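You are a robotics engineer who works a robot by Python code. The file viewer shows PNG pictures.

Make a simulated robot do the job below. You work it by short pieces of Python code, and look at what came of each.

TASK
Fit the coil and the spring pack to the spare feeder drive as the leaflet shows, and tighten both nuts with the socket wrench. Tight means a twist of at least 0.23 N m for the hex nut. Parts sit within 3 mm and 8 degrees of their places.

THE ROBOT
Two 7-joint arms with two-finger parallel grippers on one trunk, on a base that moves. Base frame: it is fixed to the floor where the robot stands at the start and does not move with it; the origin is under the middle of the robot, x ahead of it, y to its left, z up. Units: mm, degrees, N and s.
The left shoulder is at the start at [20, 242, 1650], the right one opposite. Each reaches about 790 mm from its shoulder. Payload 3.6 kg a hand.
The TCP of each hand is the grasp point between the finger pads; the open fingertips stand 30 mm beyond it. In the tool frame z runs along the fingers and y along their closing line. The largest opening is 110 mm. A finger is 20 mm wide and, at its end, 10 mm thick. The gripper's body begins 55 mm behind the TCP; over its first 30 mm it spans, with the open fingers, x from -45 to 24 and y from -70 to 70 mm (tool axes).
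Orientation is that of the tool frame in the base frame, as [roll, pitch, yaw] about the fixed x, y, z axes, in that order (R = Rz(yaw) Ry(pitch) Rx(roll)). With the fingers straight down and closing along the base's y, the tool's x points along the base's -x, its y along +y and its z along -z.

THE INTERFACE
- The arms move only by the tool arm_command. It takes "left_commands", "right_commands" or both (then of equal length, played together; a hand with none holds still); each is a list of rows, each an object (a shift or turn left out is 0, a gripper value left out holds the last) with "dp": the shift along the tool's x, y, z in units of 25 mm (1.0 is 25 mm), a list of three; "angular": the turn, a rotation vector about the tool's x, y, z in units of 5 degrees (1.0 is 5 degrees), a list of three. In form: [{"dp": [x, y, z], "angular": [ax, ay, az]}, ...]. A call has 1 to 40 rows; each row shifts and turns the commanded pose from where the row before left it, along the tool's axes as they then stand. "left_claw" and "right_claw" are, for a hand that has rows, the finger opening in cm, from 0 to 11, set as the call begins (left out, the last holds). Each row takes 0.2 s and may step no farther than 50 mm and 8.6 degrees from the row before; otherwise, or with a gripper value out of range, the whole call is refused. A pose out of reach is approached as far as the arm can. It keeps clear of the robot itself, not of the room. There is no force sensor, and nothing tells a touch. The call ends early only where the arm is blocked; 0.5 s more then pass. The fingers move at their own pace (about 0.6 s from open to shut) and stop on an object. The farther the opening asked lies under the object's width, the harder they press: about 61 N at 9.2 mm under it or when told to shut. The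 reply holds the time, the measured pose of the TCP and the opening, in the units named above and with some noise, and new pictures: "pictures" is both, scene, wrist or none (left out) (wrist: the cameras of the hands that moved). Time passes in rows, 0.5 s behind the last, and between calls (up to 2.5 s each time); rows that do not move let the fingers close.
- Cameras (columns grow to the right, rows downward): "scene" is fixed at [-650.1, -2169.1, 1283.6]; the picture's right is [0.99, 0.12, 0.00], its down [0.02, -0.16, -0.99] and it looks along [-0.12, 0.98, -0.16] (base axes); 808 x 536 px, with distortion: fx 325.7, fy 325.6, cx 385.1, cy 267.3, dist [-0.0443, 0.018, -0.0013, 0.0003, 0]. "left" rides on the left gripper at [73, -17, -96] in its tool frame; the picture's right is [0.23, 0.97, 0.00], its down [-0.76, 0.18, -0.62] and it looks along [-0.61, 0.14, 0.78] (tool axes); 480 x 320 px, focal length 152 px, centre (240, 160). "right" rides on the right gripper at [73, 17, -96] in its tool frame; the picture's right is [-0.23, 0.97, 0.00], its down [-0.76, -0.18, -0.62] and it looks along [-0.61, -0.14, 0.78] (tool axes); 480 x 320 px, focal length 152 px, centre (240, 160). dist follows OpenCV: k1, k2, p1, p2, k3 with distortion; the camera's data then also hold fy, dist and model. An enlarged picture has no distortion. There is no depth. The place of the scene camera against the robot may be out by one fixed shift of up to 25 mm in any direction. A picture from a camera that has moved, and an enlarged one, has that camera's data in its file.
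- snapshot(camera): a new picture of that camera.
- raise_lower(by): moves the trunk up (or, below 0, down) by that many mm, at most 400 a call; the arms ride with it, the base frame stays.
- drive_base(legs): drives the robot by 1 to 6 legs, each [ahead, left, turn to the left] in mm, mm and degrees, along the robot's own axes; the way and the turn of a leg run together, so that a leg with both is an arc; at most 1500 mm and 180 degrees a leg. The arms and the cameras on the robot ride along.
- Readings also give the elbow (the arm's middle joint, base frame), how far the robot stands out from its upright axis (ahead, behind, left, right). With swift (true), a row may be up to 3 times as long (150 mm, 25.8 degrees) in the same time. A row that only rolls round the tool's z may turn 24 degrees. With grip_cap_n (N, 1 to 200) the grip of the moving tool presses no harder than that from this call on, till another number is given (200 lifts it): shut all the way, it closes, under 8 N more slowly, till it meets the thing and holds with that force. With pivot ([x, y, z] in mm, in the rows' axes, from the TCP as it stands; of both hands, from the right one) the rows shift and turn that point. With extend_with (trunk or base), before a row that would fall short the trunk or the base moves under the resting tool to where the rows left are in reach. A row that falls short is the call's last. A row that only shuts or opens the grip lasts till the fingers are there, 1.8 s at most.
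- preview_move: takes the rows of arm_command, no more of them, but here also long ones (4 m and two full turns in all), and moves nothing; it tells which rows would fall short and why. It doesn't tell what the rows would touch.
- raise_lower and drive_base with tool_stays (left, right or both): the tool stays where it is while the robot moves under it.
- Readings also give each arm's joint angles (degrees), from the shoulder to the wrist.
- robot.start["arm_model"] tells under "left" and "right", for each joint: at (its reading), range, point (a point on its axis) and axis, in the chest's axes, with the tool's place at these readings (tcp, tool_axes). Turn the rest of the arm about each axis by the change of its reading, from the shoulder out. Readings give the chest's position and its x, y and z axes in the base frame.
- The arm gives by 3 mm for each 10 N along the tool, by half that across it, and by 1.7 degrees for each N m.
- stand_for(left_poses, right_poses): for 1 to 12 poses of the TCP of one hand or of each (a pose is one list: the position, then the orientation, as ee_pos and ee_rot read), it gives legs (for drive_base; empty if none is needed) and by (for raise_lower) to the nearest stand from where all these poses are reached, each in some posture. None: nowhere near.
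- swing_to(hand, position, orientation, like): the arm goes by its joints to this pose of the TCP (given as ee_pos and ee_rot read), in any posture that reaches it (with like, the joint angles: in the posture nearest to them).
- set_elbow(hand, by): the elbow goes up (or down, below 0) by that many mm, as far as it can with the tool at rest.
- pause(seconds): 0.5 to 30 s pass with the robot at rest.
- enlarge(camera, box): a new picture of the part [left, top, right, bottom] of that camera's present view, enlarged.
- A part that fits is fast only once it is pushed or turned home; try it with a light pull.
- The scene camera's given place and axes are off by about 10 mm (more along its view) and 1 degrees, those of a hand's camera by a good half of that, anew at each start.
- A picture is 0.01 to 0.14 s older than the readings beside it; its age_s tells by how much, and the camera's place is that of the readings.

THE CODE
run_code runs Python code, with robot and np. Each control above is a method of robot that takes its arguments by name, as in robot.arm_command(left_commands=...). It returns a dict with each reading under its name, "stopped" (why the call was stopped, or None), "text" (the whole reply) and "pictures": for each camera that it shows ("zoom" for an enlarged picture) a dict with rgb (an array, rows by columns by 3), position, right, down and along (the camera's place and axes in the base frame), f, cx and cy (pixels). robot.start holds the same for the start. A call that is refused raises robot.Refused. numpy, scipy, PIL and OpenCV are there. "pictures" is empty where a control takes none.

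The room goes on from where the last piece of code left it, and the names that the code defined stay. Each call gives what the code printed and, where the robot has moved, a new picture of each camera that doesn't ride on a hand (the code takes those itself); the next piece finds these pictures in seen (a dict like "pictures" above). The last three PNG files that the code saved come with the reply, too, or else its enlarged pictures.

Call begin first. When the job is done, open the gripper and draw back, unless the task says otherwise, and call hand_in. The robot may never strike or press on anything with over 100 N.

Request:
begin()

```text
The code runs in /workdir/runs/start0.
time_s: 0.0
left_ee_pos: [408.7, 51.2, 1233.9]
left_ee_rot: [180.0, -0.1, -180.0]
left_grip_width: 110.0
left_joint angles: [21.2, -8.3, -26.1, 83.1, 52.0, -134.1, 77.6]
left_elbow: [152.3, 182.4, 1371.6]
right_ee_pos: [335.1, -238.9, 1189.5]
right_ee_rot: [-180.0, 0.1, 179.9]
right_grip_width: 110.0
right_joint angles: [1.0, 12.0, -10.9, 104.3, 58.5, -128.8, 59.9]
right_elbow: [56.7, -302.0, 1343.3]
trunk travel left (down, up): [-763.0, 0.0]
robot x, y, heading: [2.0, -1.3, 0.0]
stands out: [460.0, 270.0, 302.0, 361.0]
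chest position: [0.3, -1.1, 1649.3]
chest axes: [[1.0, 0.0, 0.0007], [0.0, 1.0, 0.0001], [-0.0007, -0.0001, 1.0]]
at 0 s; pictures: scene
```

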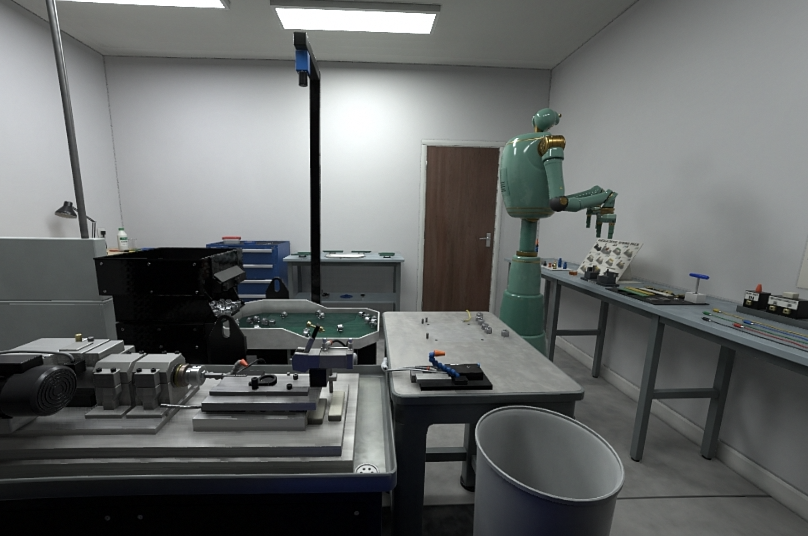

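```python
from PIL import Image
import numpy as np, json
def save(p,name,scale=1):
    im=Image.fromarray(p['rgb'])
    if scale!=1: im=im.resize((int(im.width*scale),int(im.height*scale)),Image.LANCZOS)
    im.save(name)
print(robot.start.keys())
print(json.dumps(robot.start['arm_model'],default=str))
r=robot.snapshot(camera='left'); print(r['text']); L=r['pictures']['left']; save(L,'l.png',2)
r=robot.snapshot(camera='right'); R=r['pictures']['right']; save(R,'r.png',2)
print({k:v for k,v in L.items() if k!='rgb'})
r=robot.enlarge(camera='scene',box=[540,200,720,320]); save(r['pictures']['zoom'],'z.png'); print(r['text'])
```

```text
dict_keys(['stopped', 'text', 'time_s', 'left_ee_pos', 'left_ee_rot', 'left_grip_width', 'left_joint angles', 'left_elbow', 'right_ee_pos', 'right_ee_rot', 'right_grip_width', 'right_joint angles', 'right_elbow', 'trunk travel left (down, up)', 'robot x, y, heading', 'stands out', 'chest position', 'chest axes', 'pictures', 'arm_model'])
{"left": {"at": [21.2, -8.3, -26.09, 83.08, 52.01, -134.05, 77.57], "range": [[-66.0, 170.0], [-23.0, 147.0], [-147.0, 147.0], [2.0, 144.0], [-164.0, 164.0], [-164.0, 164.0], [-172.0, 172.0]], "point": [[19.5, 173.8, 0.2], [19.5, 241.9, 0.2], [53.0, 228.3, -86.1], [155.0, 184.1, -276.4], [241.0, 140.0, -279.5], [407.7, 52.0, -226.6], [407.7, 52.0, -281.6]], "axis": [[0.0, -1.0, 0.0001], [0.9322, 0.0, 0.3619], [-0.3581, 0.1444, 0.9225], [-0.4569, -0.8887, -0.0382], [-0.8515, 0.4494, -0.2702], [-0.845, -0.1868, 0.501], [0.001, -0.0001, 1.0]], "slides": [false, false, false, false, false, false, false], "tcp": [407.5, 52.1, -416.6], "tool_axes": [[-1.0, -0.0004, 0.001], [-0.0004, 1.0, 0.0001], [-0.001, 0.0001, -1.0]]}, "right": {"at": [0.97, 12.01, -10.87, 104.25, 58.54, -128.82, 59.89], "range": [[-66.0, 170.0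], [-23.0, 147.0], [-147.0, 147.0], [2.0, 144.0], [-164.0, 164.0], [-164.0, 164.0], [-172.0, 172.0]], "point": [[19.5, -173.5, 0.3], [19.5, -241.6, 0.3], [21.1, -261.0, -91.3], [53.4, -301.1, -305.5], [148.3, -284.5, -313.1], [334.0, -239.4, -270.2], [334.0, -239.4, -325.2]], "axis": [[0.0, -1.0, 0.0001], [-0.9999, 0.0, -0.0172], [0.0168, -0.2081, -0.978], [0.1851, -0.9606, 0.2076], [0.9482, 0.23, 0.2191], [0.7486, -0.4345, -0.5007], [-0.0007, 0.0, -1.0]], "slides": [false, false, false, false, false, false, false], "tcp": [333.9, -239.4, -460.2], "tool_axes": [[-1.0, 0.0001, 0.0007], [0.0001, 1.0, 0.0001], [-0.0007, 0.0, -1.0]]}}
taken
{'position': array([ 335.2,   35.2, 1329.1]), 'right': array([-0.2261,  0.9741,  0.0015]), 'down': array([0.7632, 0.1762, 0.6216]), 'along': array([ 0.6053,  0.1416, -0.7833]), 'f': 152.3, 'cx': 240.0, 'cy': 160.0, 'age_s': 0.033}
4.30 times; it has an f, cx and cy of its own
at 0 s; pictures: l.png, r.png, z.png
```

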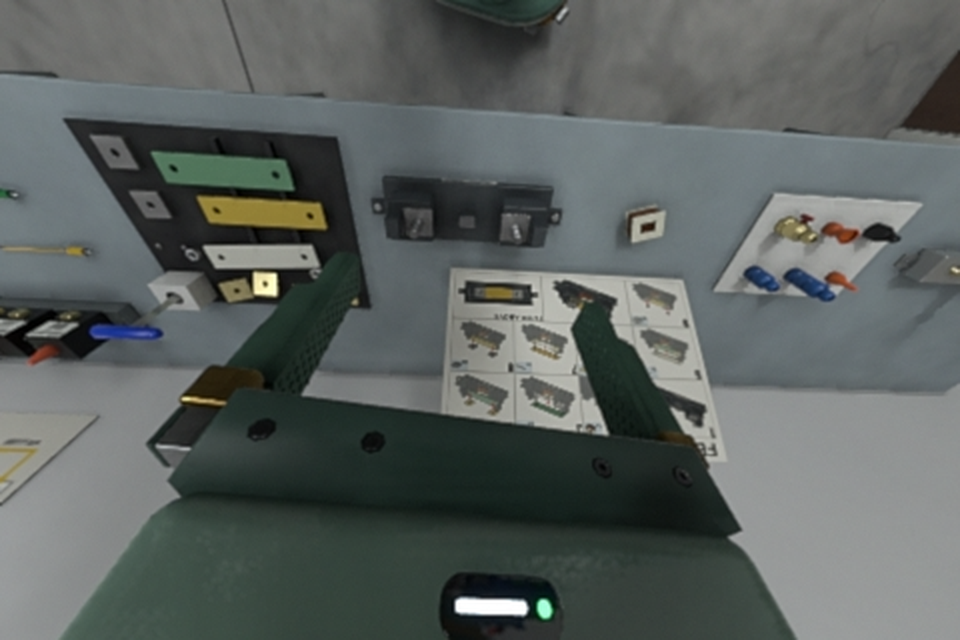

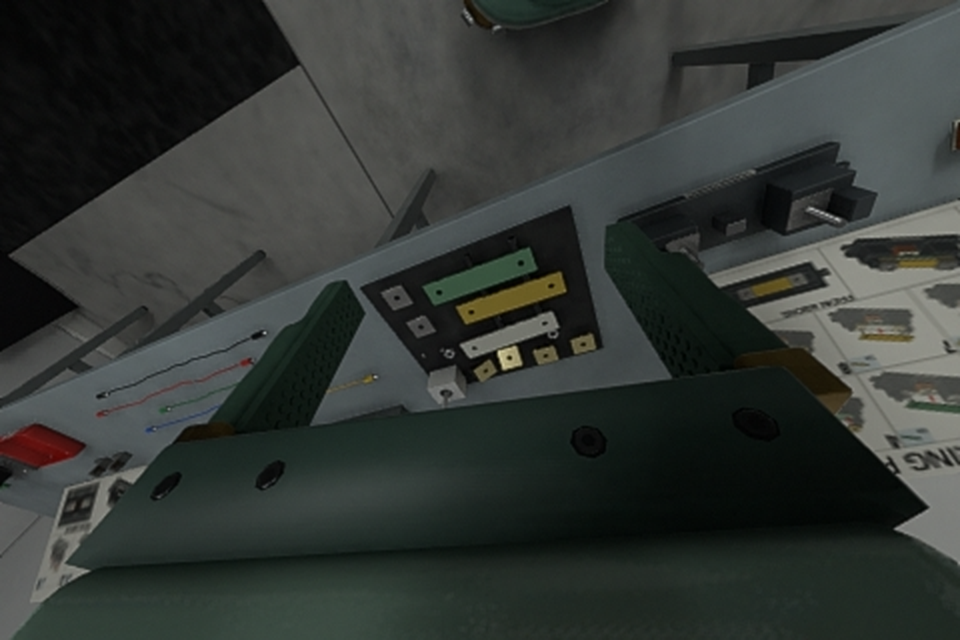

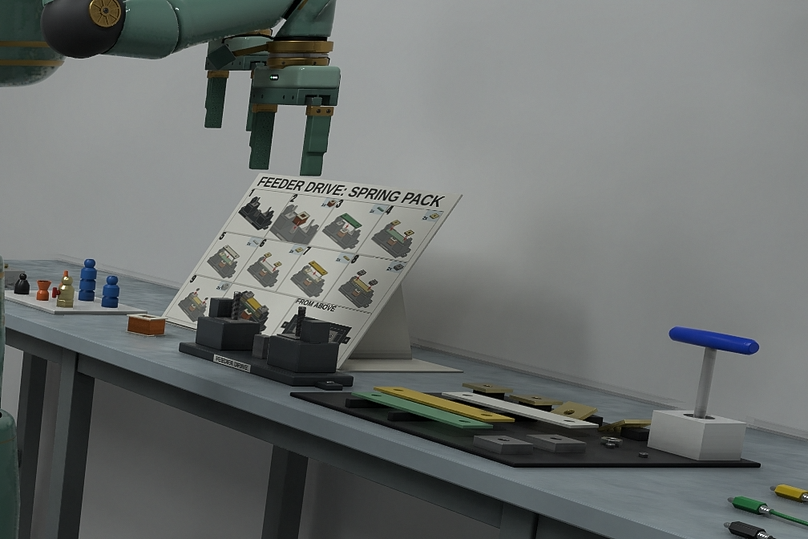

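```python
def savez(p,name,rot=True,scale=1):
    im=Image.fromarray(p['rgb'])
    if rot: im=im.rotate(180)
    if scale!=1: im=im.resize((int(im.width*scale),int(im.height*scale)),Image.LANCZOS)
    im.save(name)
r=robot.enlarge(camera='left',box=[210,125,375,235]); savez(r['pictures']['zoom'],'z1.png',scale=2); print(r['text'], r['pictures']['zoom']['rgb'].shape)
r=robot.enlarge(camera='scene',box=[570,230,650,290]); savez(r['pictures']['zoom'],'z2.png',rot=False); print(r['text'])
r=robot.enlarge(camera='left',box=[20,50,200,170]); savez(r['pictures']['zoom'],'z3.png',scale=2); print(r['text'])
```

```text
2.91 times; it has an f, cx and cy of its own (320, 480, 3)
8.79 times; it has an f, cx and cy of its own
2.67 times; it has an f, cx and cy of its own
at 0 s; pictures: z1.png, z2.png, z3.png
```

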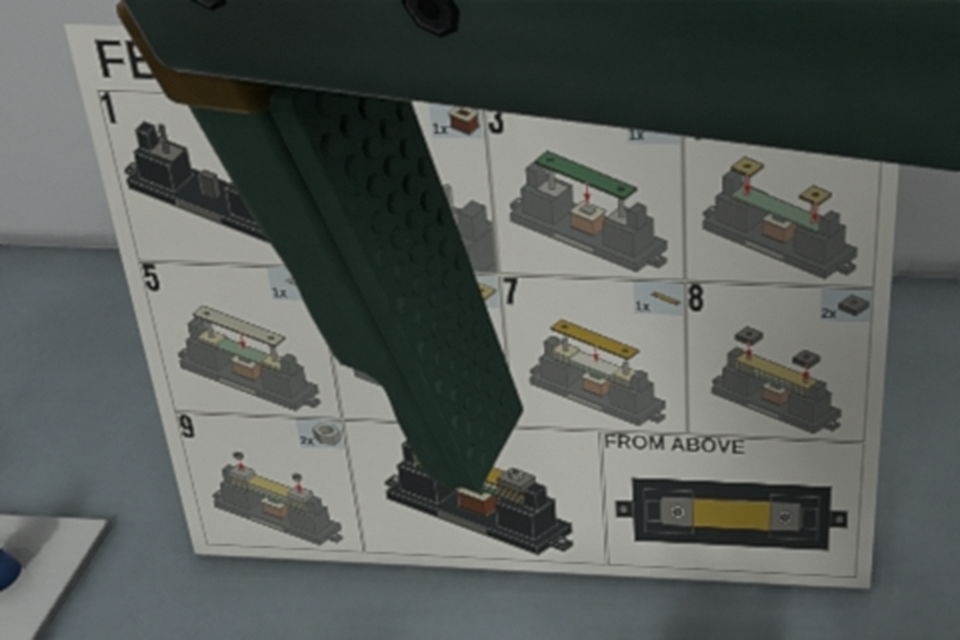

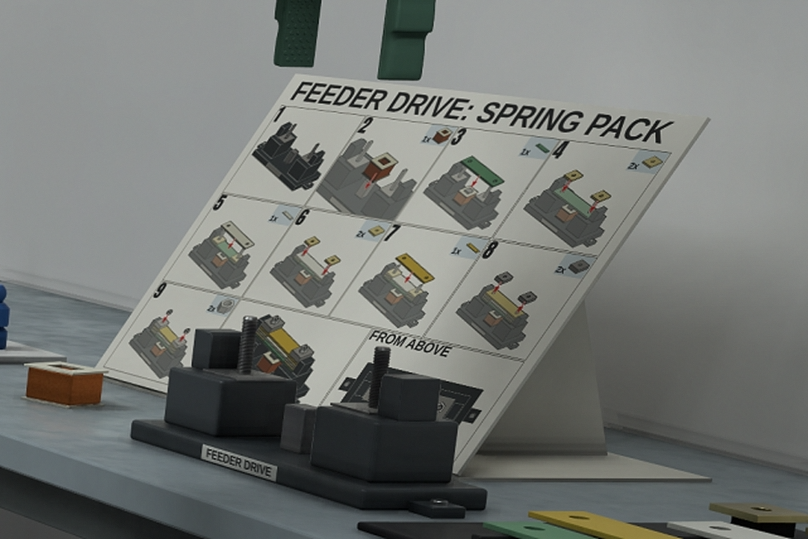

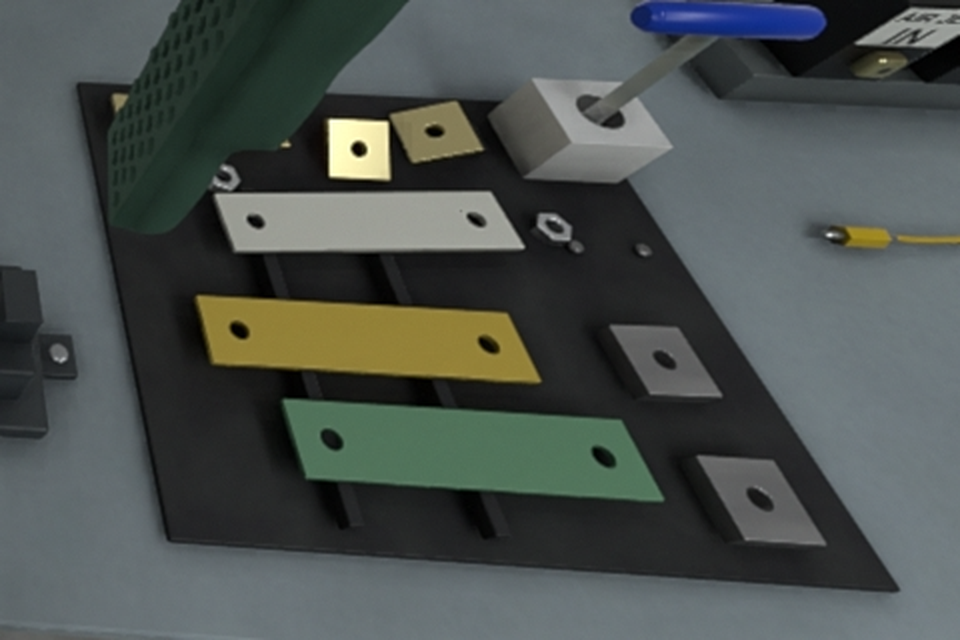

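```python
src = r'''
import numpy as np, cv2, pickle
from PIL import Image, ImageDraw
from scipy.spatial.transform import Rotation as Rot
def rpy2R(r): return Rot.from_euler('xyz',r,degrees=True).as_matrix()
def R2rpy(R): return Rot.from_matrix(R).as_euler('xyz',degrees=True)
def Rz(a): return Rot.from_euler('z',a,degrees=True).as_matrix()
def Ry(a): return Rot.from_euler('y',a,degrees=True).as_matrix()
def Rx(a): return Rot.from_euler('x',a,degrees=True).as_matrix()
RD=np.diag([-1.,1.,-1.])
def ray(p,u,v):
    d=np.array(p['along'])+np.array(p['right'])*(u-p['cx'])/p['f']+np.array(p['down'])*(v-p['cy'])/p['f']
    return np.array(p['position'],float), d/np.linalg.norm(d)
def proj(p,X):
    d=np.array(X,float)-np.array(p['position'])
    z=d@np.array(p['along'])
    return np.stack([p['cx']+p['f']*(d@np.array(p['right']))/z, p['cy']+p['f']*(d@np.array(p['down']))/z],-1)
def tri(rays):
    A=np.zeros((3,3));b=np.zeros(3)
    for o,d in rays:
        M=np.eye(3)-np.outer(d,d);A+=M;b+=M@o
    X=np.linalg.solve(A,b)
    return X,[round(float(np.linalg.norm(np.cross(X-o,d))),2) for o,d in rays]
def onz(p,u,v,z):
    o,d=ray(p,u,v); return o+d*(z-o[2])/d[2]
'''
open('h.py','w').write(src); exec(src)
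np.set_printoptions(precision=2,suppress=True,linewidth=160)
pts={'core':((467,221),(732,224)),'green_h1':((173,167),(441,293)),'green_h2':((276,174),(521,262)),'clamp1':((115,153),(398,297)),'clamp2':((152,204),(421,326)),'shim':((265,284),(509,357)),'mat_c1':((64,118),(360,285)),'mat_c2':((337,137),(570,206))}
for k,(a,b) in pts.items():
    print(k,tri([ray(L,a[0]/2,a[1]/2),ray(R,b[0]/2,b[1]/2)]))
print(r.keys())
import time
```

```text
core (array([484.98,  55.27, 906.83]), [7.22, 7.22])
green_h1 (array([ 518.28, -348.09,  872.74]), [4.01, 4.01])
green_h2 (array([ 494.86, -213.62,  871.36]), [5.61, 5.61])
clamp1 (array([ 519.14, -425.96,  861.11]), [6.31, 6.31])
clamp2 (array([ 588.22, -410.54,  857.83]), [4.18, 4.18])
shim (array([ 692.23, -265.81,  869.22]), [3.86, 3.86])
mat_c1 (array([ 493.79, -489.59,  841.76]), [7.57, 7.57])
mat_c2 (array([ 432.51, -134.44,  857.33]), [5.88, 5.88])
dict_keys(['stopped', 'text', '2.67 times; it has an f, cx and cy of its own', 'pictures'])
at 0 s; pictures: none, as the robot has not moved
```

```python
src2 = r'''
ST={}
def upd(r):
    for k,v in r.items():
        if k not in('pictures','text'): ST[k]=v
    if r.get('stopped'): print('STOPPED:',r['stopped'])
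    return r
def pose(h):
    return np.array(ST[h+'_ee_pos'],float), rpy2R(ST[h+'_ee_rot'])
def mkrows(p0,R0,wps,step=25.,astep=6.,nmin=1):
    rows=[]
    for (p1,R1) in wps:
        p1=np.array(p1,float)
        rv=Rot.from_matrix(R0.T@R1).as_rotvec()
        n=max(nmin,int(np.ceil(np.linalg.norm(p1-p0)/step-1e-6)),int(np.ceil(np.degrees(np.linalg.norm(rv))/astep-1e-6)))
        Rp=R0;pp=p0
        for i in range(1,n+1):
            pn=p0+(p1-p0)*i/n; Rn=R0@Rot.from_rotvec(rv*i/n).as_matrix()
            rows.append({'dp':[float(x) for x in Rp.T@(pn-pp)/25.],'angular':[float(x) for x in np.degrees(Rot.from_matrix(Rp.T@Rn).as_rotvec())/5.]})
            Rp=Rn;pp=pn
        p0=p1;R0=R1
    return rows
def show(h):
    print(h,'pos',ST[h+'_ee_pos'],'rot',ST[h+'_ee_rot'],'w',ST[h+'_grip_width'],'q',ST[h+'_joint angles'],'t',ST['time_s'])
'''
open('h2.py','w').write(src2); exec(src2)
upd(robot.start)
for i in range(5):
    r=upd(robot.pause(seconds=0.5)); print(r['left_ee_pos'],r['left_ee_rot'],r['right_ee_pos'],r['right_ee_rot'],r['left_grip_width'])
for i in range(3):
    p=robot.snapshot(camera='left')['pictures']['left']; print(p['position'],p['along'].round(4).tolist())
r=upd(robot.raise_lower(by=-200,tool_stays='both')); print(r['text'])
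```

```text
[408.6, 51.2, 1233.9] [180.0, -0.1, -180.0] [335.0, -238.9, 1189.4] [-180.0, 0.1, 179.9] 110.0
[408.7, 51.2, 1233.9] [180.0, -0.1, -180.0] [335.1, -238.9, 1189.4] [-180.0, 0.1, 179.9] 110.0
[408.7, 51.2, 1233.9] [180.0, -0.1, -180.0] [335.1, -238.9, 1189.4] [-180.0, 0.1, 179.9] 110.0
[408.7, 51.2, 1233.9] [180.0, -0.1, -180.0] [335.1, -238.9, 1189.4] [-180.0, 0.1, 179.9] 110.0
[408.7, 51.2, 1233.9] [180.0, -0.1, -180.0] [335.1, -238.9, 1189.4] [-180.0, 0.1, 179.9] 110.0
[ 335.2   35.2 1329.1] [0.6053, 0.1415, -0.7833]
[ 335.2   35.2 1329.1] [0.6053, 0.1415, -0.7833]
[ 335.2   35.2 1329.1] [0.6053, 0.1415, -0.7833]
time_s: 3.0
left_ee_pos: [408.7, 51.2, 1233.9]
left_ee_rot: [180.0, -0.1, -180.0]
left_grip_width: 110.0
left_joint angles: [21.2, -8.3, -26.1, 83.1, 52.0, -134.0, 77.6]
left_elbow: [152.3, 182.4, 1371.6]
left hand out of reach, approached as far as the arm can: row 1
right_ee_pos: [335.1, -238.9, 1189.4]
right_ee_rot: [-180.0, 0.1, 179.9]
right_grip_width: 110.0
right_joint angles: [1.0, 12.0, -10.9, 104.3, 58.5, -128.8, 59.9]
right_elbow: [56.7, -302.0, 1343.3]
trunk travel left (down, up): [-761.0, 2.0]
robot x, y, heading: [2.0, -1.3, 0.0]
stands out: [460.0, 270.0, 302.0, 361.0]
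chest position: [0.3, -1.1, 1649.3]
chest axes: [[1.0, 0.0, 0.0007], [0.0, 1.0, 0.0001], [-0.0007, -0.0001, 1.0]]
at 3 s; pictures: scene
```

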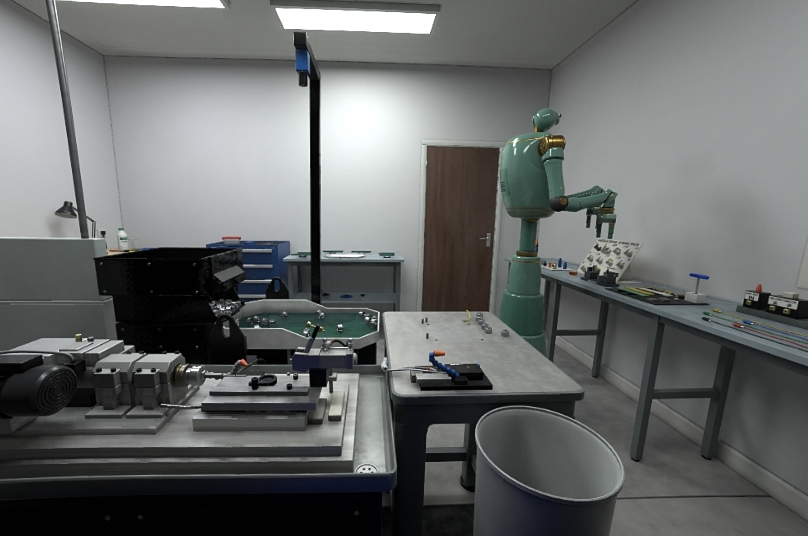

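```python
def P(x,y,z,yaw=0): return [x,y,z]+list(map(float,R2rpy(Rz(yaw)@RD)))
for name,ps in {'drive':[P(485,55,900,10),P(485,55,1000,10)],'all':[P(485,155,900,10),P(485,55,1050,10),P(700,-260,870,10),P(520,-430,870,10),P(680,-400,1050,10)],'mat':[P(700,-260,870,10),P(520,-430,870,10),P(680,-400,1050,10)]}.items():
    r=robot.stand_for(right_poses=ps); print(name,r['text'])
r=robot.stand_for(left_poses=[P(450,230,880,10),P(485,55,1000,10)]); print(r['text'])
r=upd(robot.raise_lower(by=-130)); print(r['text'])
```

```text
drive legs: [[150.0, 75.0, 0.0]]
by: -300.0
all legs: [[150.0, 0.0, 0.0], [0.0, 0.0, 15.0]]
by: -500.0
mat legs: [[150.0, 0.0, 0.0]]
by: -500.0
legs: []
by: -400.0
time_s: 5.2
left_ee_pos: [409.0, 52.4, 1102.5]
left_ee_rot: [180.0, -0.1, -180.0]
left_grip_width: 110.0
left_joint angles: [21.1, -8.7, -25.6, 83.9, 52.1, -135.3, 78.0]
left_elbow: [153.3, 181.6, 1239.4]
right_ee_pos: [334.7, -238.9, 1060.0]
right_ee_rot: [-180.0, 0.1, 179.9]
right_grip_width: 110.0
right_joint angles: [0.0, 4.0, -3.7, 105.0, 52.3, -131.8, 53.0]
right_elbow: [46.8, -263.3, 1207.6]
trunk travel left (down, up): [-631.0, 132.0]
robot x, y, heading: [2.0, -1.3, 0.0]
stands out: [460.0, 270.0, 303.0, 311.0]
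chest position: [1.6, 1.1, 1517.6]
chest axes: [[1.0, 0.0, -0.0044], [0.0, 1.0, 0.0], [0.0044, 0.0, 1.0]]
at 5 s; pictures: scene
```

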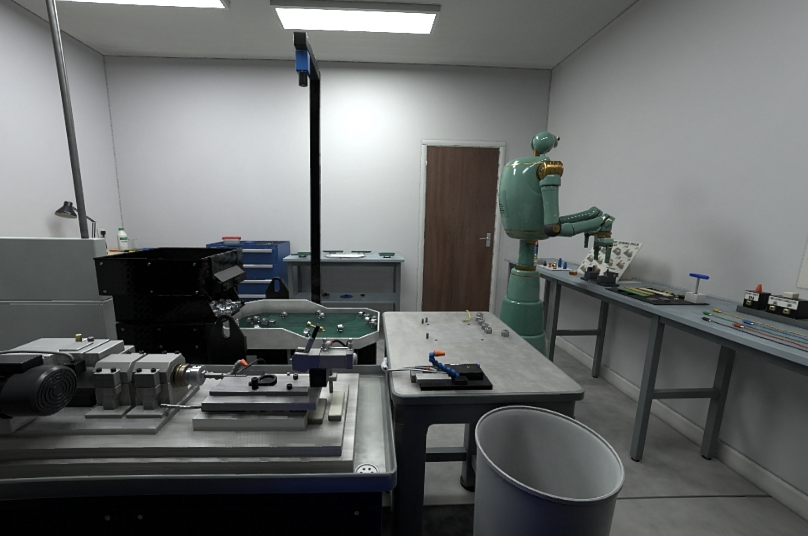

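```python
src3 = r'''
CMD={}
def go(h,pos=None,R=None,claw=None,step=25.,astep=6.,wps=None,settle=0,quiet=False,nmin=1,**kw):
    p0,R0=CMD.get(h) or pose(h)
    if wps is None:
        wps=[(p0 if pos is None else np.array(pos,float), R0 if R is None else R)]
    rows=mkrows(p0,R0,wps,step,astep,nmin)+[{'dp':[0,0,0]}]*settle
    r=None
    for i in range(0,len(rows),40):
        a={h+'_commands':rows[i:i+40]}
        if claw is not None: a[h+'_claw']=claw/10.
        a.update(kw)
        r=upd(robot.arm_command(**a))
        ex=[l for l in r['text'].split('\n') if any(w in l for w in ('reach','block','short','back'))]
        if ex: print('!!',ex)
        if r.get('stopped') or ex: 
            CMD.pop(h,None); break
    else:
        CMD[h]=(np.array(wps[-1][0],float),wps[-1][1])
    pm,Rm=pose(h)
    if not quiet:
        print(h,'at',pm,ST[h+'_ee_rot'],'err',pm-wps[-1][0],np.degrees(Rot.from_matrix(Rm@wps[-1][1].T).as_rotvec()),'w',ST[h+'_grip_width'],'q',ST[h+'_joint angles'])
    return r
VIEWS={}
def snap(h,name=None,box=None):
    if box is None: p=robot.snapshot(camera=h)['pictures'][h]
    else: p=robot.enlarge(camera=h,box=[float(b) for b in box])['pictures']['zoom']
    p=dict(p); p['hand']=h
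    if h!='scene': p['tcp']=pose(h)
    if name: VIEWS[name]=p
    return p
'''
open('h3.py','w').write(src3); exec(src3)
go('left',[360,70,1130],Rz(10)@Ry(-25)@RD)
p=snap('left','l1'); savez(p,'a.png',scale=2)
p=snap('right','r1'); savez(p,'b.png',scale=2)
```

```text
left at [ 358.9   70.1 1130.7] [-179.9, 25.2, -170.2] err [-1.1  0.1  0.7] [-0.05 -0.21 -0.24] w 110.0 q [6.2, 3.4, -40.5, 112.3, 28.7, -121.3, 88.9]
at 7 s; pictures: scene, a.png, b.png
```

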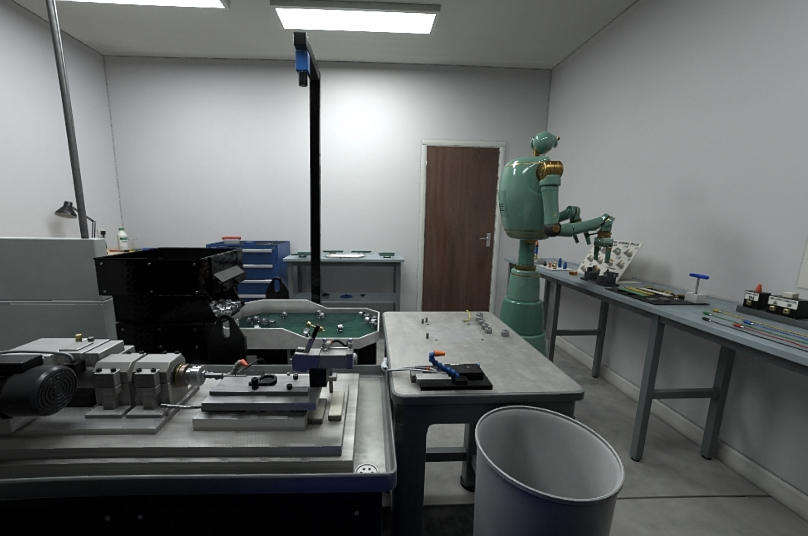

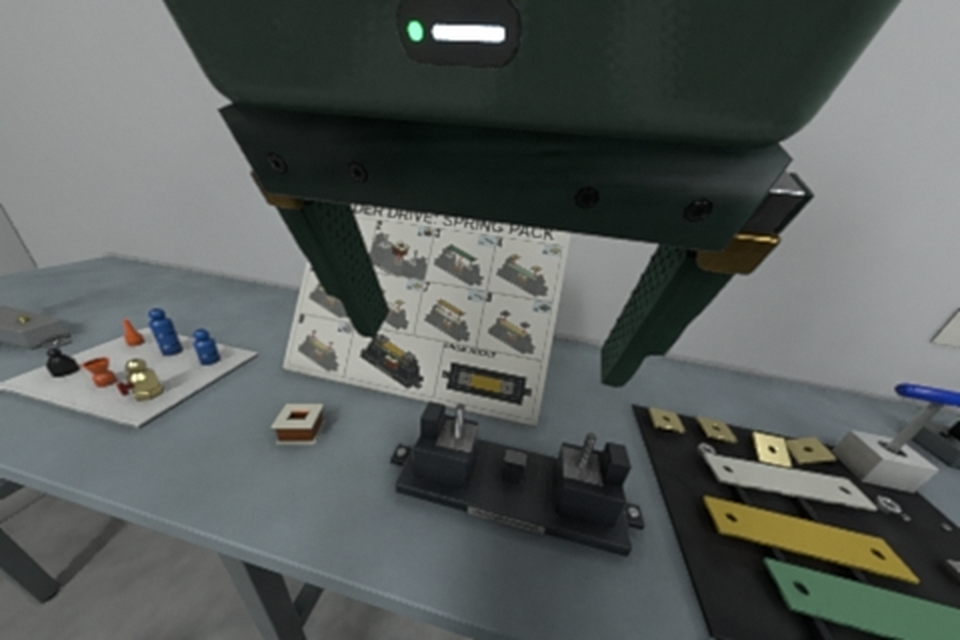

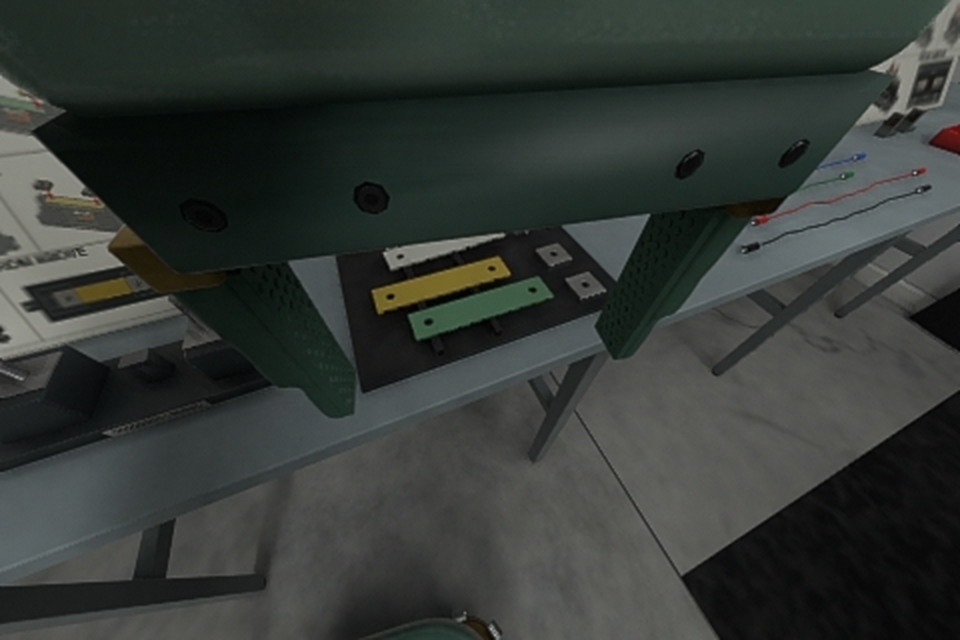

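```python
go('left',[430,190,1130],Rz(10)@Ry(-35)@RD)
p=snap('left','l2'); savez(p,'a.png',scale=2)
```

```text
left at [ 430.2  189.8 1131. ] [179.9, 35.0, -169.9] err [ 0.2 -0.2  1. ] [0.08 0.01 0.16] w 110.0 q [11.0, 23.0, -35.0, 111.6, 29.9, -99.8, 79.9]
at 8 s; pictures: scene, a.png
```

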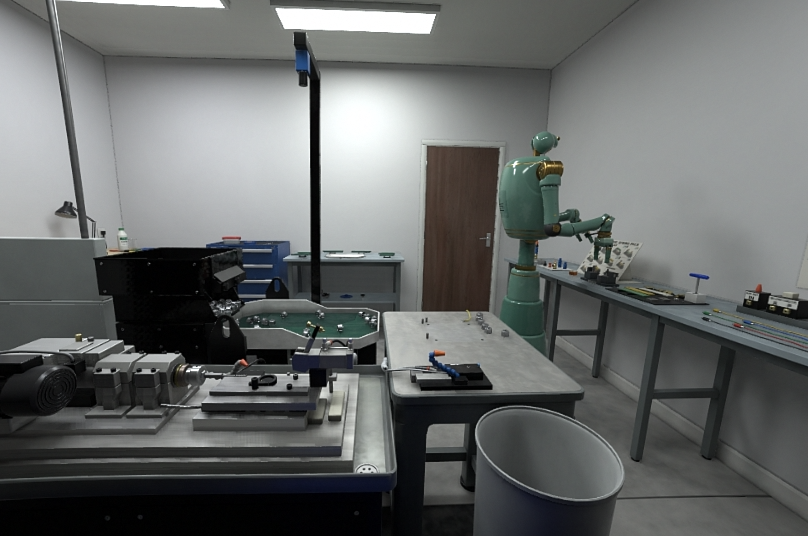

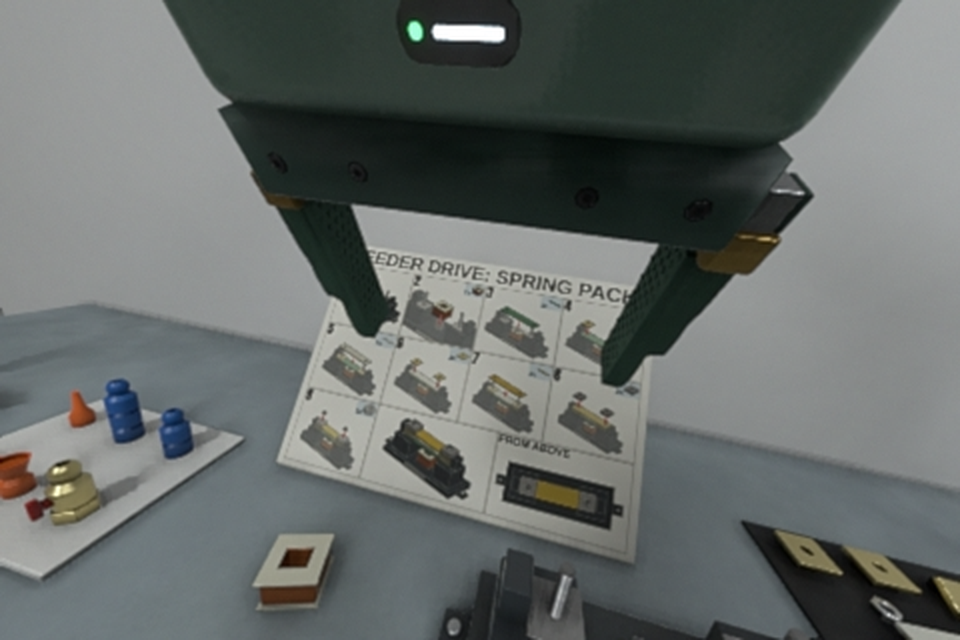

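```python
src4=r'''
def zr(h,b,name=None,file=None,scale=2):
    # box given in the rotated, 2x picture
    x0,y0,x1,y1=b
    p=snap(h,name,[480-x1/2,320-y1/2,480-x0/2,320-y0/2])
    if file: savez(p,file,scale=scale)
    return p
'''
open('h4.py','w').write(src4); exec(src4)
zr('left',[395,265,575,385],file='a.png')
zr('left',[285,325,495,475],file='b.png')
zr('left',[375,390,645,560],file='c.png')
```

```text
at 8 s; pictures: a.png, b.png, c.png
```

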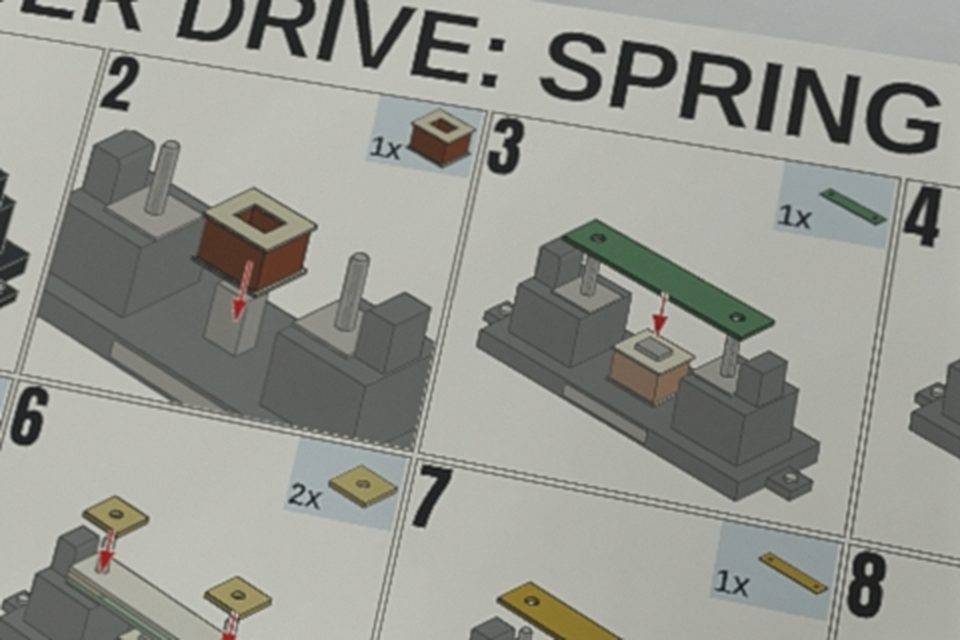

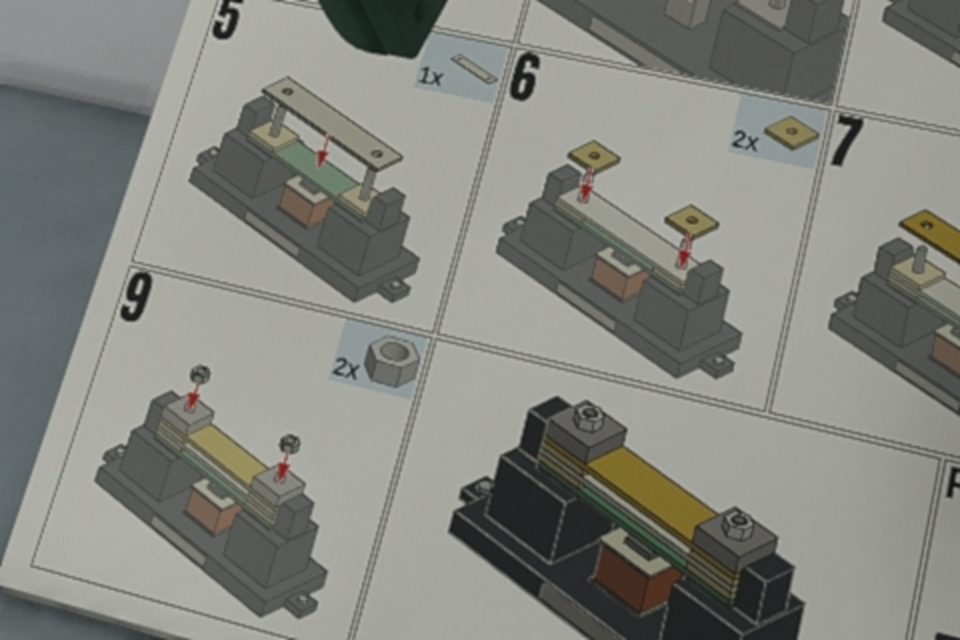

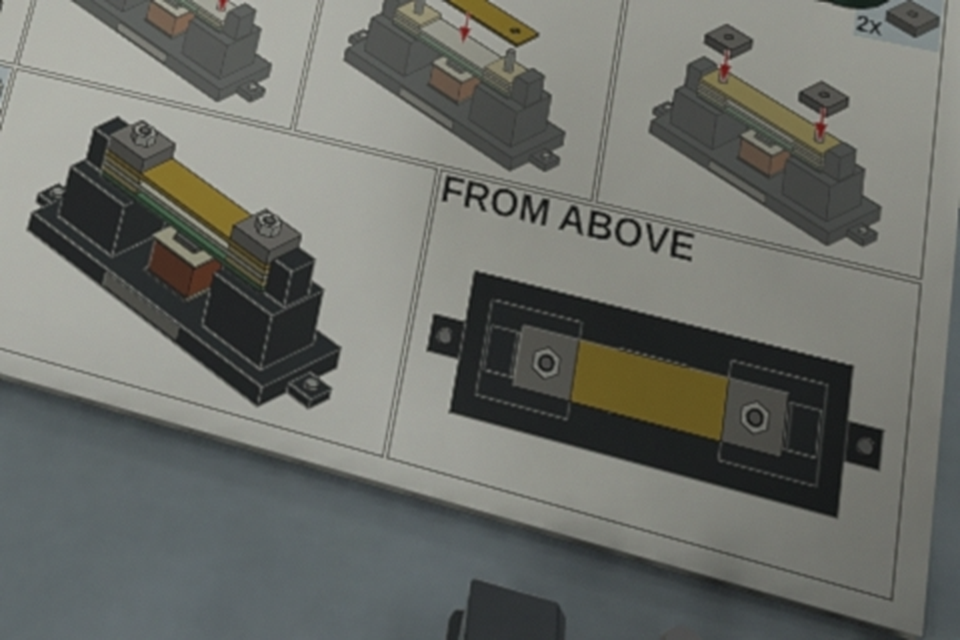

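```python
def rr(p,x,y,scale=2):
    # ray from a pixel of the rotated, scaled picture
    H,W=p['rgb'].shape[:2]
    return ray(p,W-x/scale,H-y/scale)
def rz(p,x,y,z,scale=2):
    o,d=rr(p,x,y,scale); return o+d*(z-o[2])/d[2]
B=Rz(10)
for x,y in [(0,463),(330,588)]: X=rz(VIEWS['l1'],x,y,850); print('edge',X,B.T@X)
for x,y in [(0,555),(590,342)]: X=rz(VIEWS['r1'],x,y,850); print('edge',X,B.T@X)
for x,y in [(265,580),(533,460),(716,374)]: X=rz(VIEWS['r1'],x,y,0); print('foot',X,B.T@X)
for z in (100,200,300):
  for x,y in [(440,615),(495,630)]: X=rz(VIEWS['r1'],x,y,z); print('base',X,B.T@X)
p=snap('scene',box=[470,100,700,400]); savez(p,'a.png',rot=False)
print(p['rgb'].shape)
```

```text
edge [282.9  569.85 850.  ] [377.56 512.07 850.  ]
edge [340.39 173.1  850.  ] [365.27 111.36 850.  ]
edge [353.16 148.24 850.  ] [373.53  84.67 850.  ]
edge [ 436.11 -398.47  850.  ] [ 360.29 -468.15  850.  ]
foot [364.38 391.23   0.  ] [426.78 322.01   0.  ]
foot [ 497.44 -469.57    0.  ] [ 408.34 -548.81    0.  ]
foot [  646.63 -1340.88     0.  ] [  403.96 -1432.79     0.  ]
base [ 185.23 -101.29  100.  ] [ 164.82 -131.92  100.  ]
base [ 128.53 -228.46  100.  ] [  86.91 -247.31  100.  ]
base [ 192.56 -112.65  200.  ] [ 170.07 -144.38  200.  ]
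base [ 141.24 -227.77  200.  ] [  99.54 -248.84  200.  ]
base [ 199.89 -124.02  300.  ] [ 175.32 -156.85  300.  ]
base [ 153.94 -227.08  300.  ] [ 112.17 -250.36  300.  ]
(539, 808, 3)
at 8 s; pictures: a.png
```

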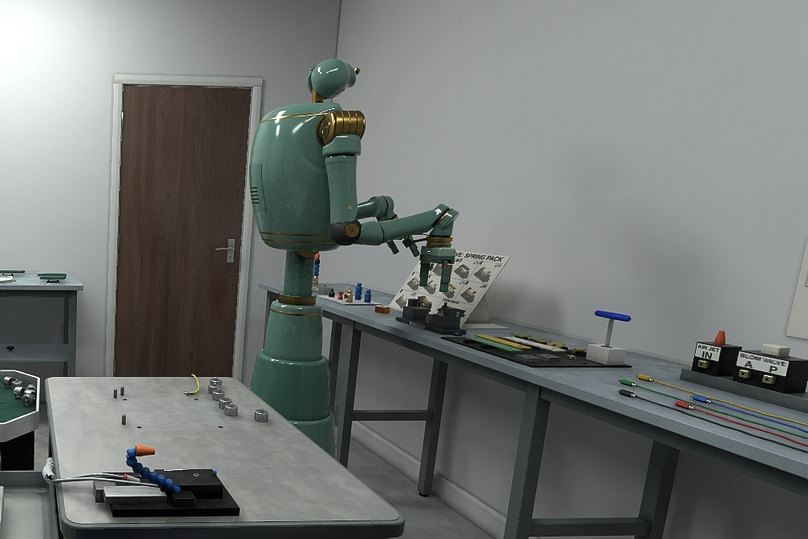

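```python
go('left',[320,300,1130],Ry(-20)@RD)
r=upd(robot.drive_base(legs=[[0,0,10],[135,-80,0]])); print(r['text']); CMD.clear()
p=snap('right','r2'); savez(p,'a.png',scale=2)
```

```text
left at [ 319.4  299.5 1130.4] [-179.7, 20.3, 180.0] err [-0.6 -0.5  0.4] [-0.28 -0.3  -0.1 ] w 110.0 q [-7.5, 49.7, -20.6, 127.8, 56.8, -94.6, 69.6]
time_s: 13.2
left_ee_pos: [408.1, 294.5, 1130.2]
left_ee_rot: [-179.9, 20.2, -170.0]
left_grip_width: 110.0
left_joint angles: [-7.3, 49.6, -20.7, 127.9, 57.0, -95.2, 69.9]
left_elbow: [85.2, 414.5, 1305.9]
right_ee_pos: [517.7, -233.9, 1058.7]
right_ee_rot: [180.0, -0.2, -170.0]
right_grip_width: 110.0
right_joint angles: [-0.1, 4.1, -3.8, 105.0, 52.3, -131.6, 53.0]
right_elbow: [239.2, -306.1, 1205.1]
trunk travel left (down, up): [-631.0, 132.0]
robot x, y, heading: [144.2, -57.3, 9.8]
stands out: [394.0, 310.0, 551.0, 312.0]
chest position: [149.0, -53.0, 1518.7]
chest axes: [[0.9849, 0.173, -0.005], [-0.173, 0.9849, 0.0001], [0.005, 0.0007, 1.0]]
at 13 s; pictures: scene, a.png
```

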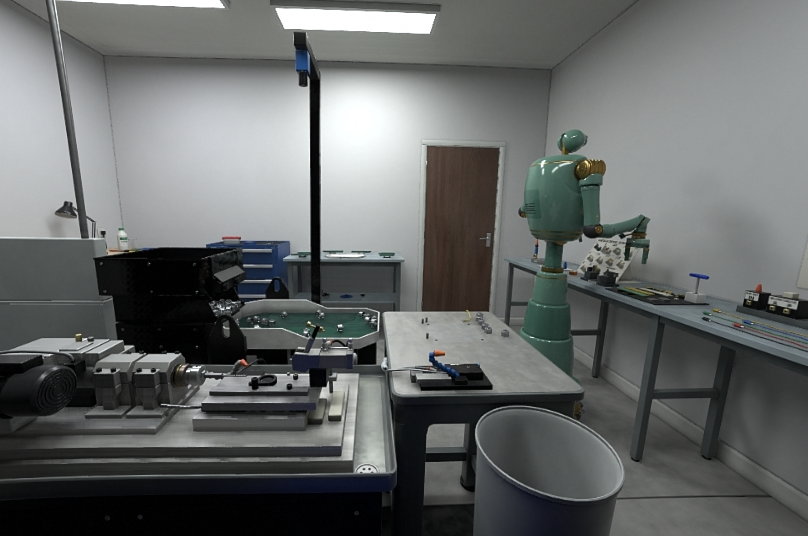

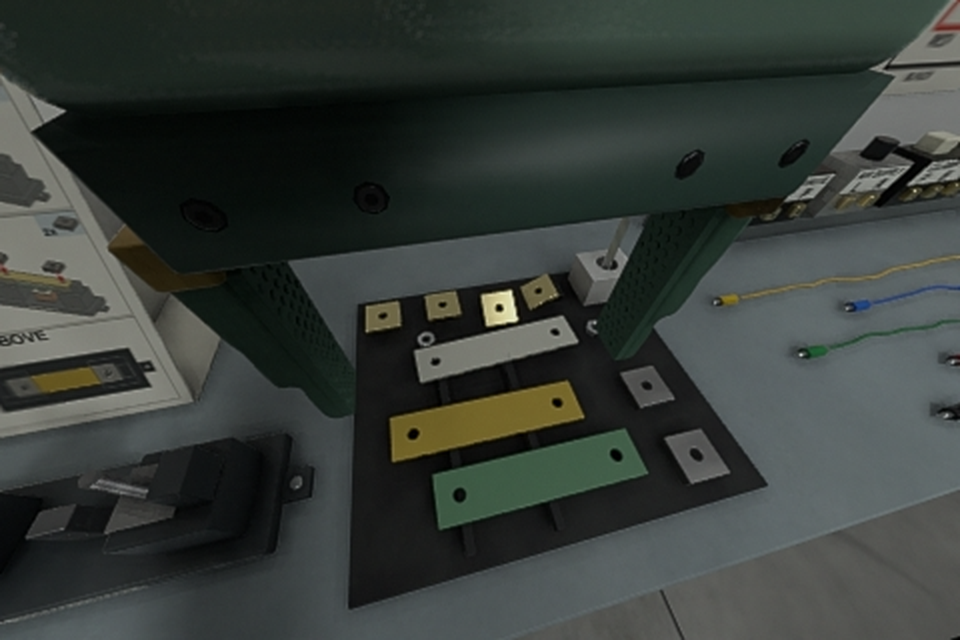

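```python
zr('right',[350,240,640,400],name='r2z',file='a.png')
r=upd(robot.raise_lower(by=-160,tool_stays='both')); print(r['text']); CMD.clear()
```

```text
time_s: 14.5
left_ee_pos: [407.6, 296.4, 1130.3]
left_ee_rot: [-179.9, 20.4, -170.1]
left_grip_width: 110.0
left_joint angles: [-4.7, 53.2, -18.4, 133.9, 65.6, -102.8, 76.1]
left_elbow: [93.2, 428.8, 1280.1]
right_ee_pos: [516.7, -232.6, 1059.1]
right_ee_rot: [180.0, -0.1, -170.1]
right_grip_width: 110.0
right_joint angles: [1.5, -2.6, 1.5, 111.8, 57.6, -148.3, 57.9]
right_elbow: [243.2, -270.1, 1162.4]
right hand out of reach, approached as far as the arm can: row 1
trunk travel left (down, up): [-588.0, 175.0]
robot x, y, heading: [144.0, -57.2, 9.8]
stands out: [393.0, 310.0, 564.0, 309.0]
chest position: [149.9, -53.3, 1476.1]
chest axes: [[0.9849, 0.173, -0.0085], [-0.173, 0.9849, -0.0001], [0.0084, 0.0016, 1.0]]
at 14 s; pictures: scene, a.png
```

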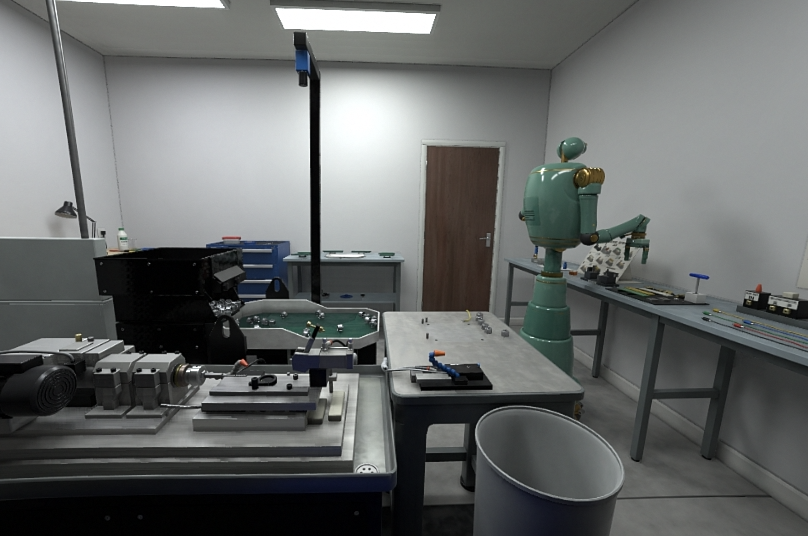

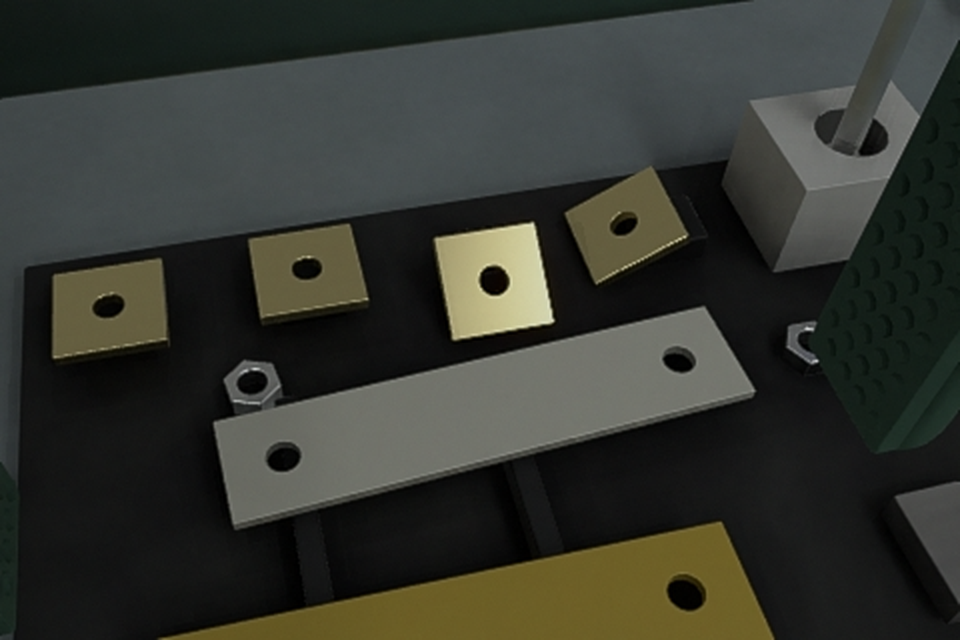

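```python
r=upd(robot.set_elbow(hand='right',by=150)); print(r['right_elbow'],r['right_joint angles'],r['stopped'])
r=upd(robot.raise_lower(by=-110,tool_stays='both')); print(r['text']); CMD.clear()
```

```text
[393.4, -486.8, 1313.5] [40.0, 51.3, -71.7, 112.1, 82.8, -96.7, 88.2] None
time_s: 18.5
left_ee_pos: [408.0, 295.6, 1131.3]
left_ee_rot: [-179.9, 20.4, -170.2]
left_grip_width: 110.0
left_joint angles: [5.6, 61.3, -15.6, 143.1, 86.1, -115.4, 89.7]
left_elbow: [128.3, 459.8, 1242.1]
left hand out of reach, approached as far as the arm can: row 1
right_ee_pos: [517.1, -232.9, 1059.5]
right_ee_rot: [-179.9, 0.0, -170.2]
right_grip_width: 110.0
right_joint angles: [49.6, 56.0, -70.2, 123.1, 97.0, -107.7, 97.8]
right_elbow: [408.8, -502.6, 1269.0]
trunk travel left (down, up): [-505.0, 258.0]
robot x, y, heading: [144.0, -57.2, 9.8]
stands out: [390.0, 310.0, 588.0, 554.0]
chest position: [154.1, -52.8, 1394.8]
chest axes: [[0.9846, 0.173, -0.0257], [-0.173, 0.9849, 0.0], [0.0253, 0.0045, 0.9997]]
at 18 s; pictures: scene
```

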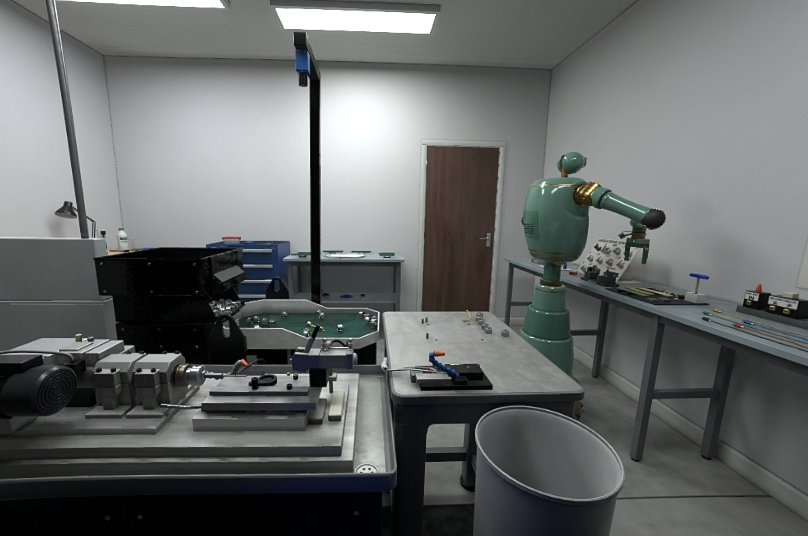

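```python
src5=r'''
B=Rz(10)
def W(u,v,z): return B@np.array([u,v,z],float)
def U(X): return B.T@np.array(X,float)
def O(yaw=0,tilt=0,side=0): return Rz(10+yaw)@Ry(-tilt)@Rx(side)@RD
def rr(p,x,y,scale=2):
    H,Wd=p['rgb'].shape[:2]
    return ray(p,Wd-x/scale,H-y/scale)
def rz(p,x,y,z,scale=2):
    o,d=rr(p,x,y,scale); return o+d*(z-o[2])/d[2]
'''
open('h5.py','w').write(src5); exec(src5)
go('left',W(480,220,1030),O(0,0))
r=upd(robot.raise_lower(by=-70,tool_stays='both')); print(r['text']); CMD.clear()
p=snap('left','l3'); savez(p,'a.png',scale=2)
```

```text
left at [ 433.1  298.3 1029.3] [180.0, -0.1, -170.1] err [-1.41 -1.71 -0.7 ] [-0.02  0.1  -0.1 ] w 110.0 q [17.3, 49.4, -31.0, 117.1, 93.7, -123.1, 83.4]
time_s: 21.6
left_ee_pos: [432.4, 300.0, 1029.6]
left_ee_rot: [180.0, 0.0, -170.1]
left_grip_width: 110.0
left_joint angles: [27.4, 56.8, -32.6, 125.8, 110.4, -130.8, 96.1]
left_elbow: [194.2, 457.2, 1164.9]
right_ee_pos: [516.4, -234.1, 1059.5]
right_ee_rot: [-179.9, 0.0, -170.1]
right_grip_width: 110.0
right_joint angles: [61.4, 59.3, -69.3, 130.9, 112.4, -116.4, 106.9]
right_elbow: [427.1, -506.9, 1233.6]
trunk travel left (down, up): [-435.0, 328.0]
robot x, y, heading: [144.0, -57.2, 9.8]
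stands out: [398.0, 310.0, 572.0, 564.0]
chest position: [165.4, -52.6, 1322.7]
chest axes: [[0.9835, 0.1728, -0.054], [-0.173, 0.9849, 0.0], [0.0532, 0.0094, 0.9985]]
at 22 s; pictures: scene, a.png
```

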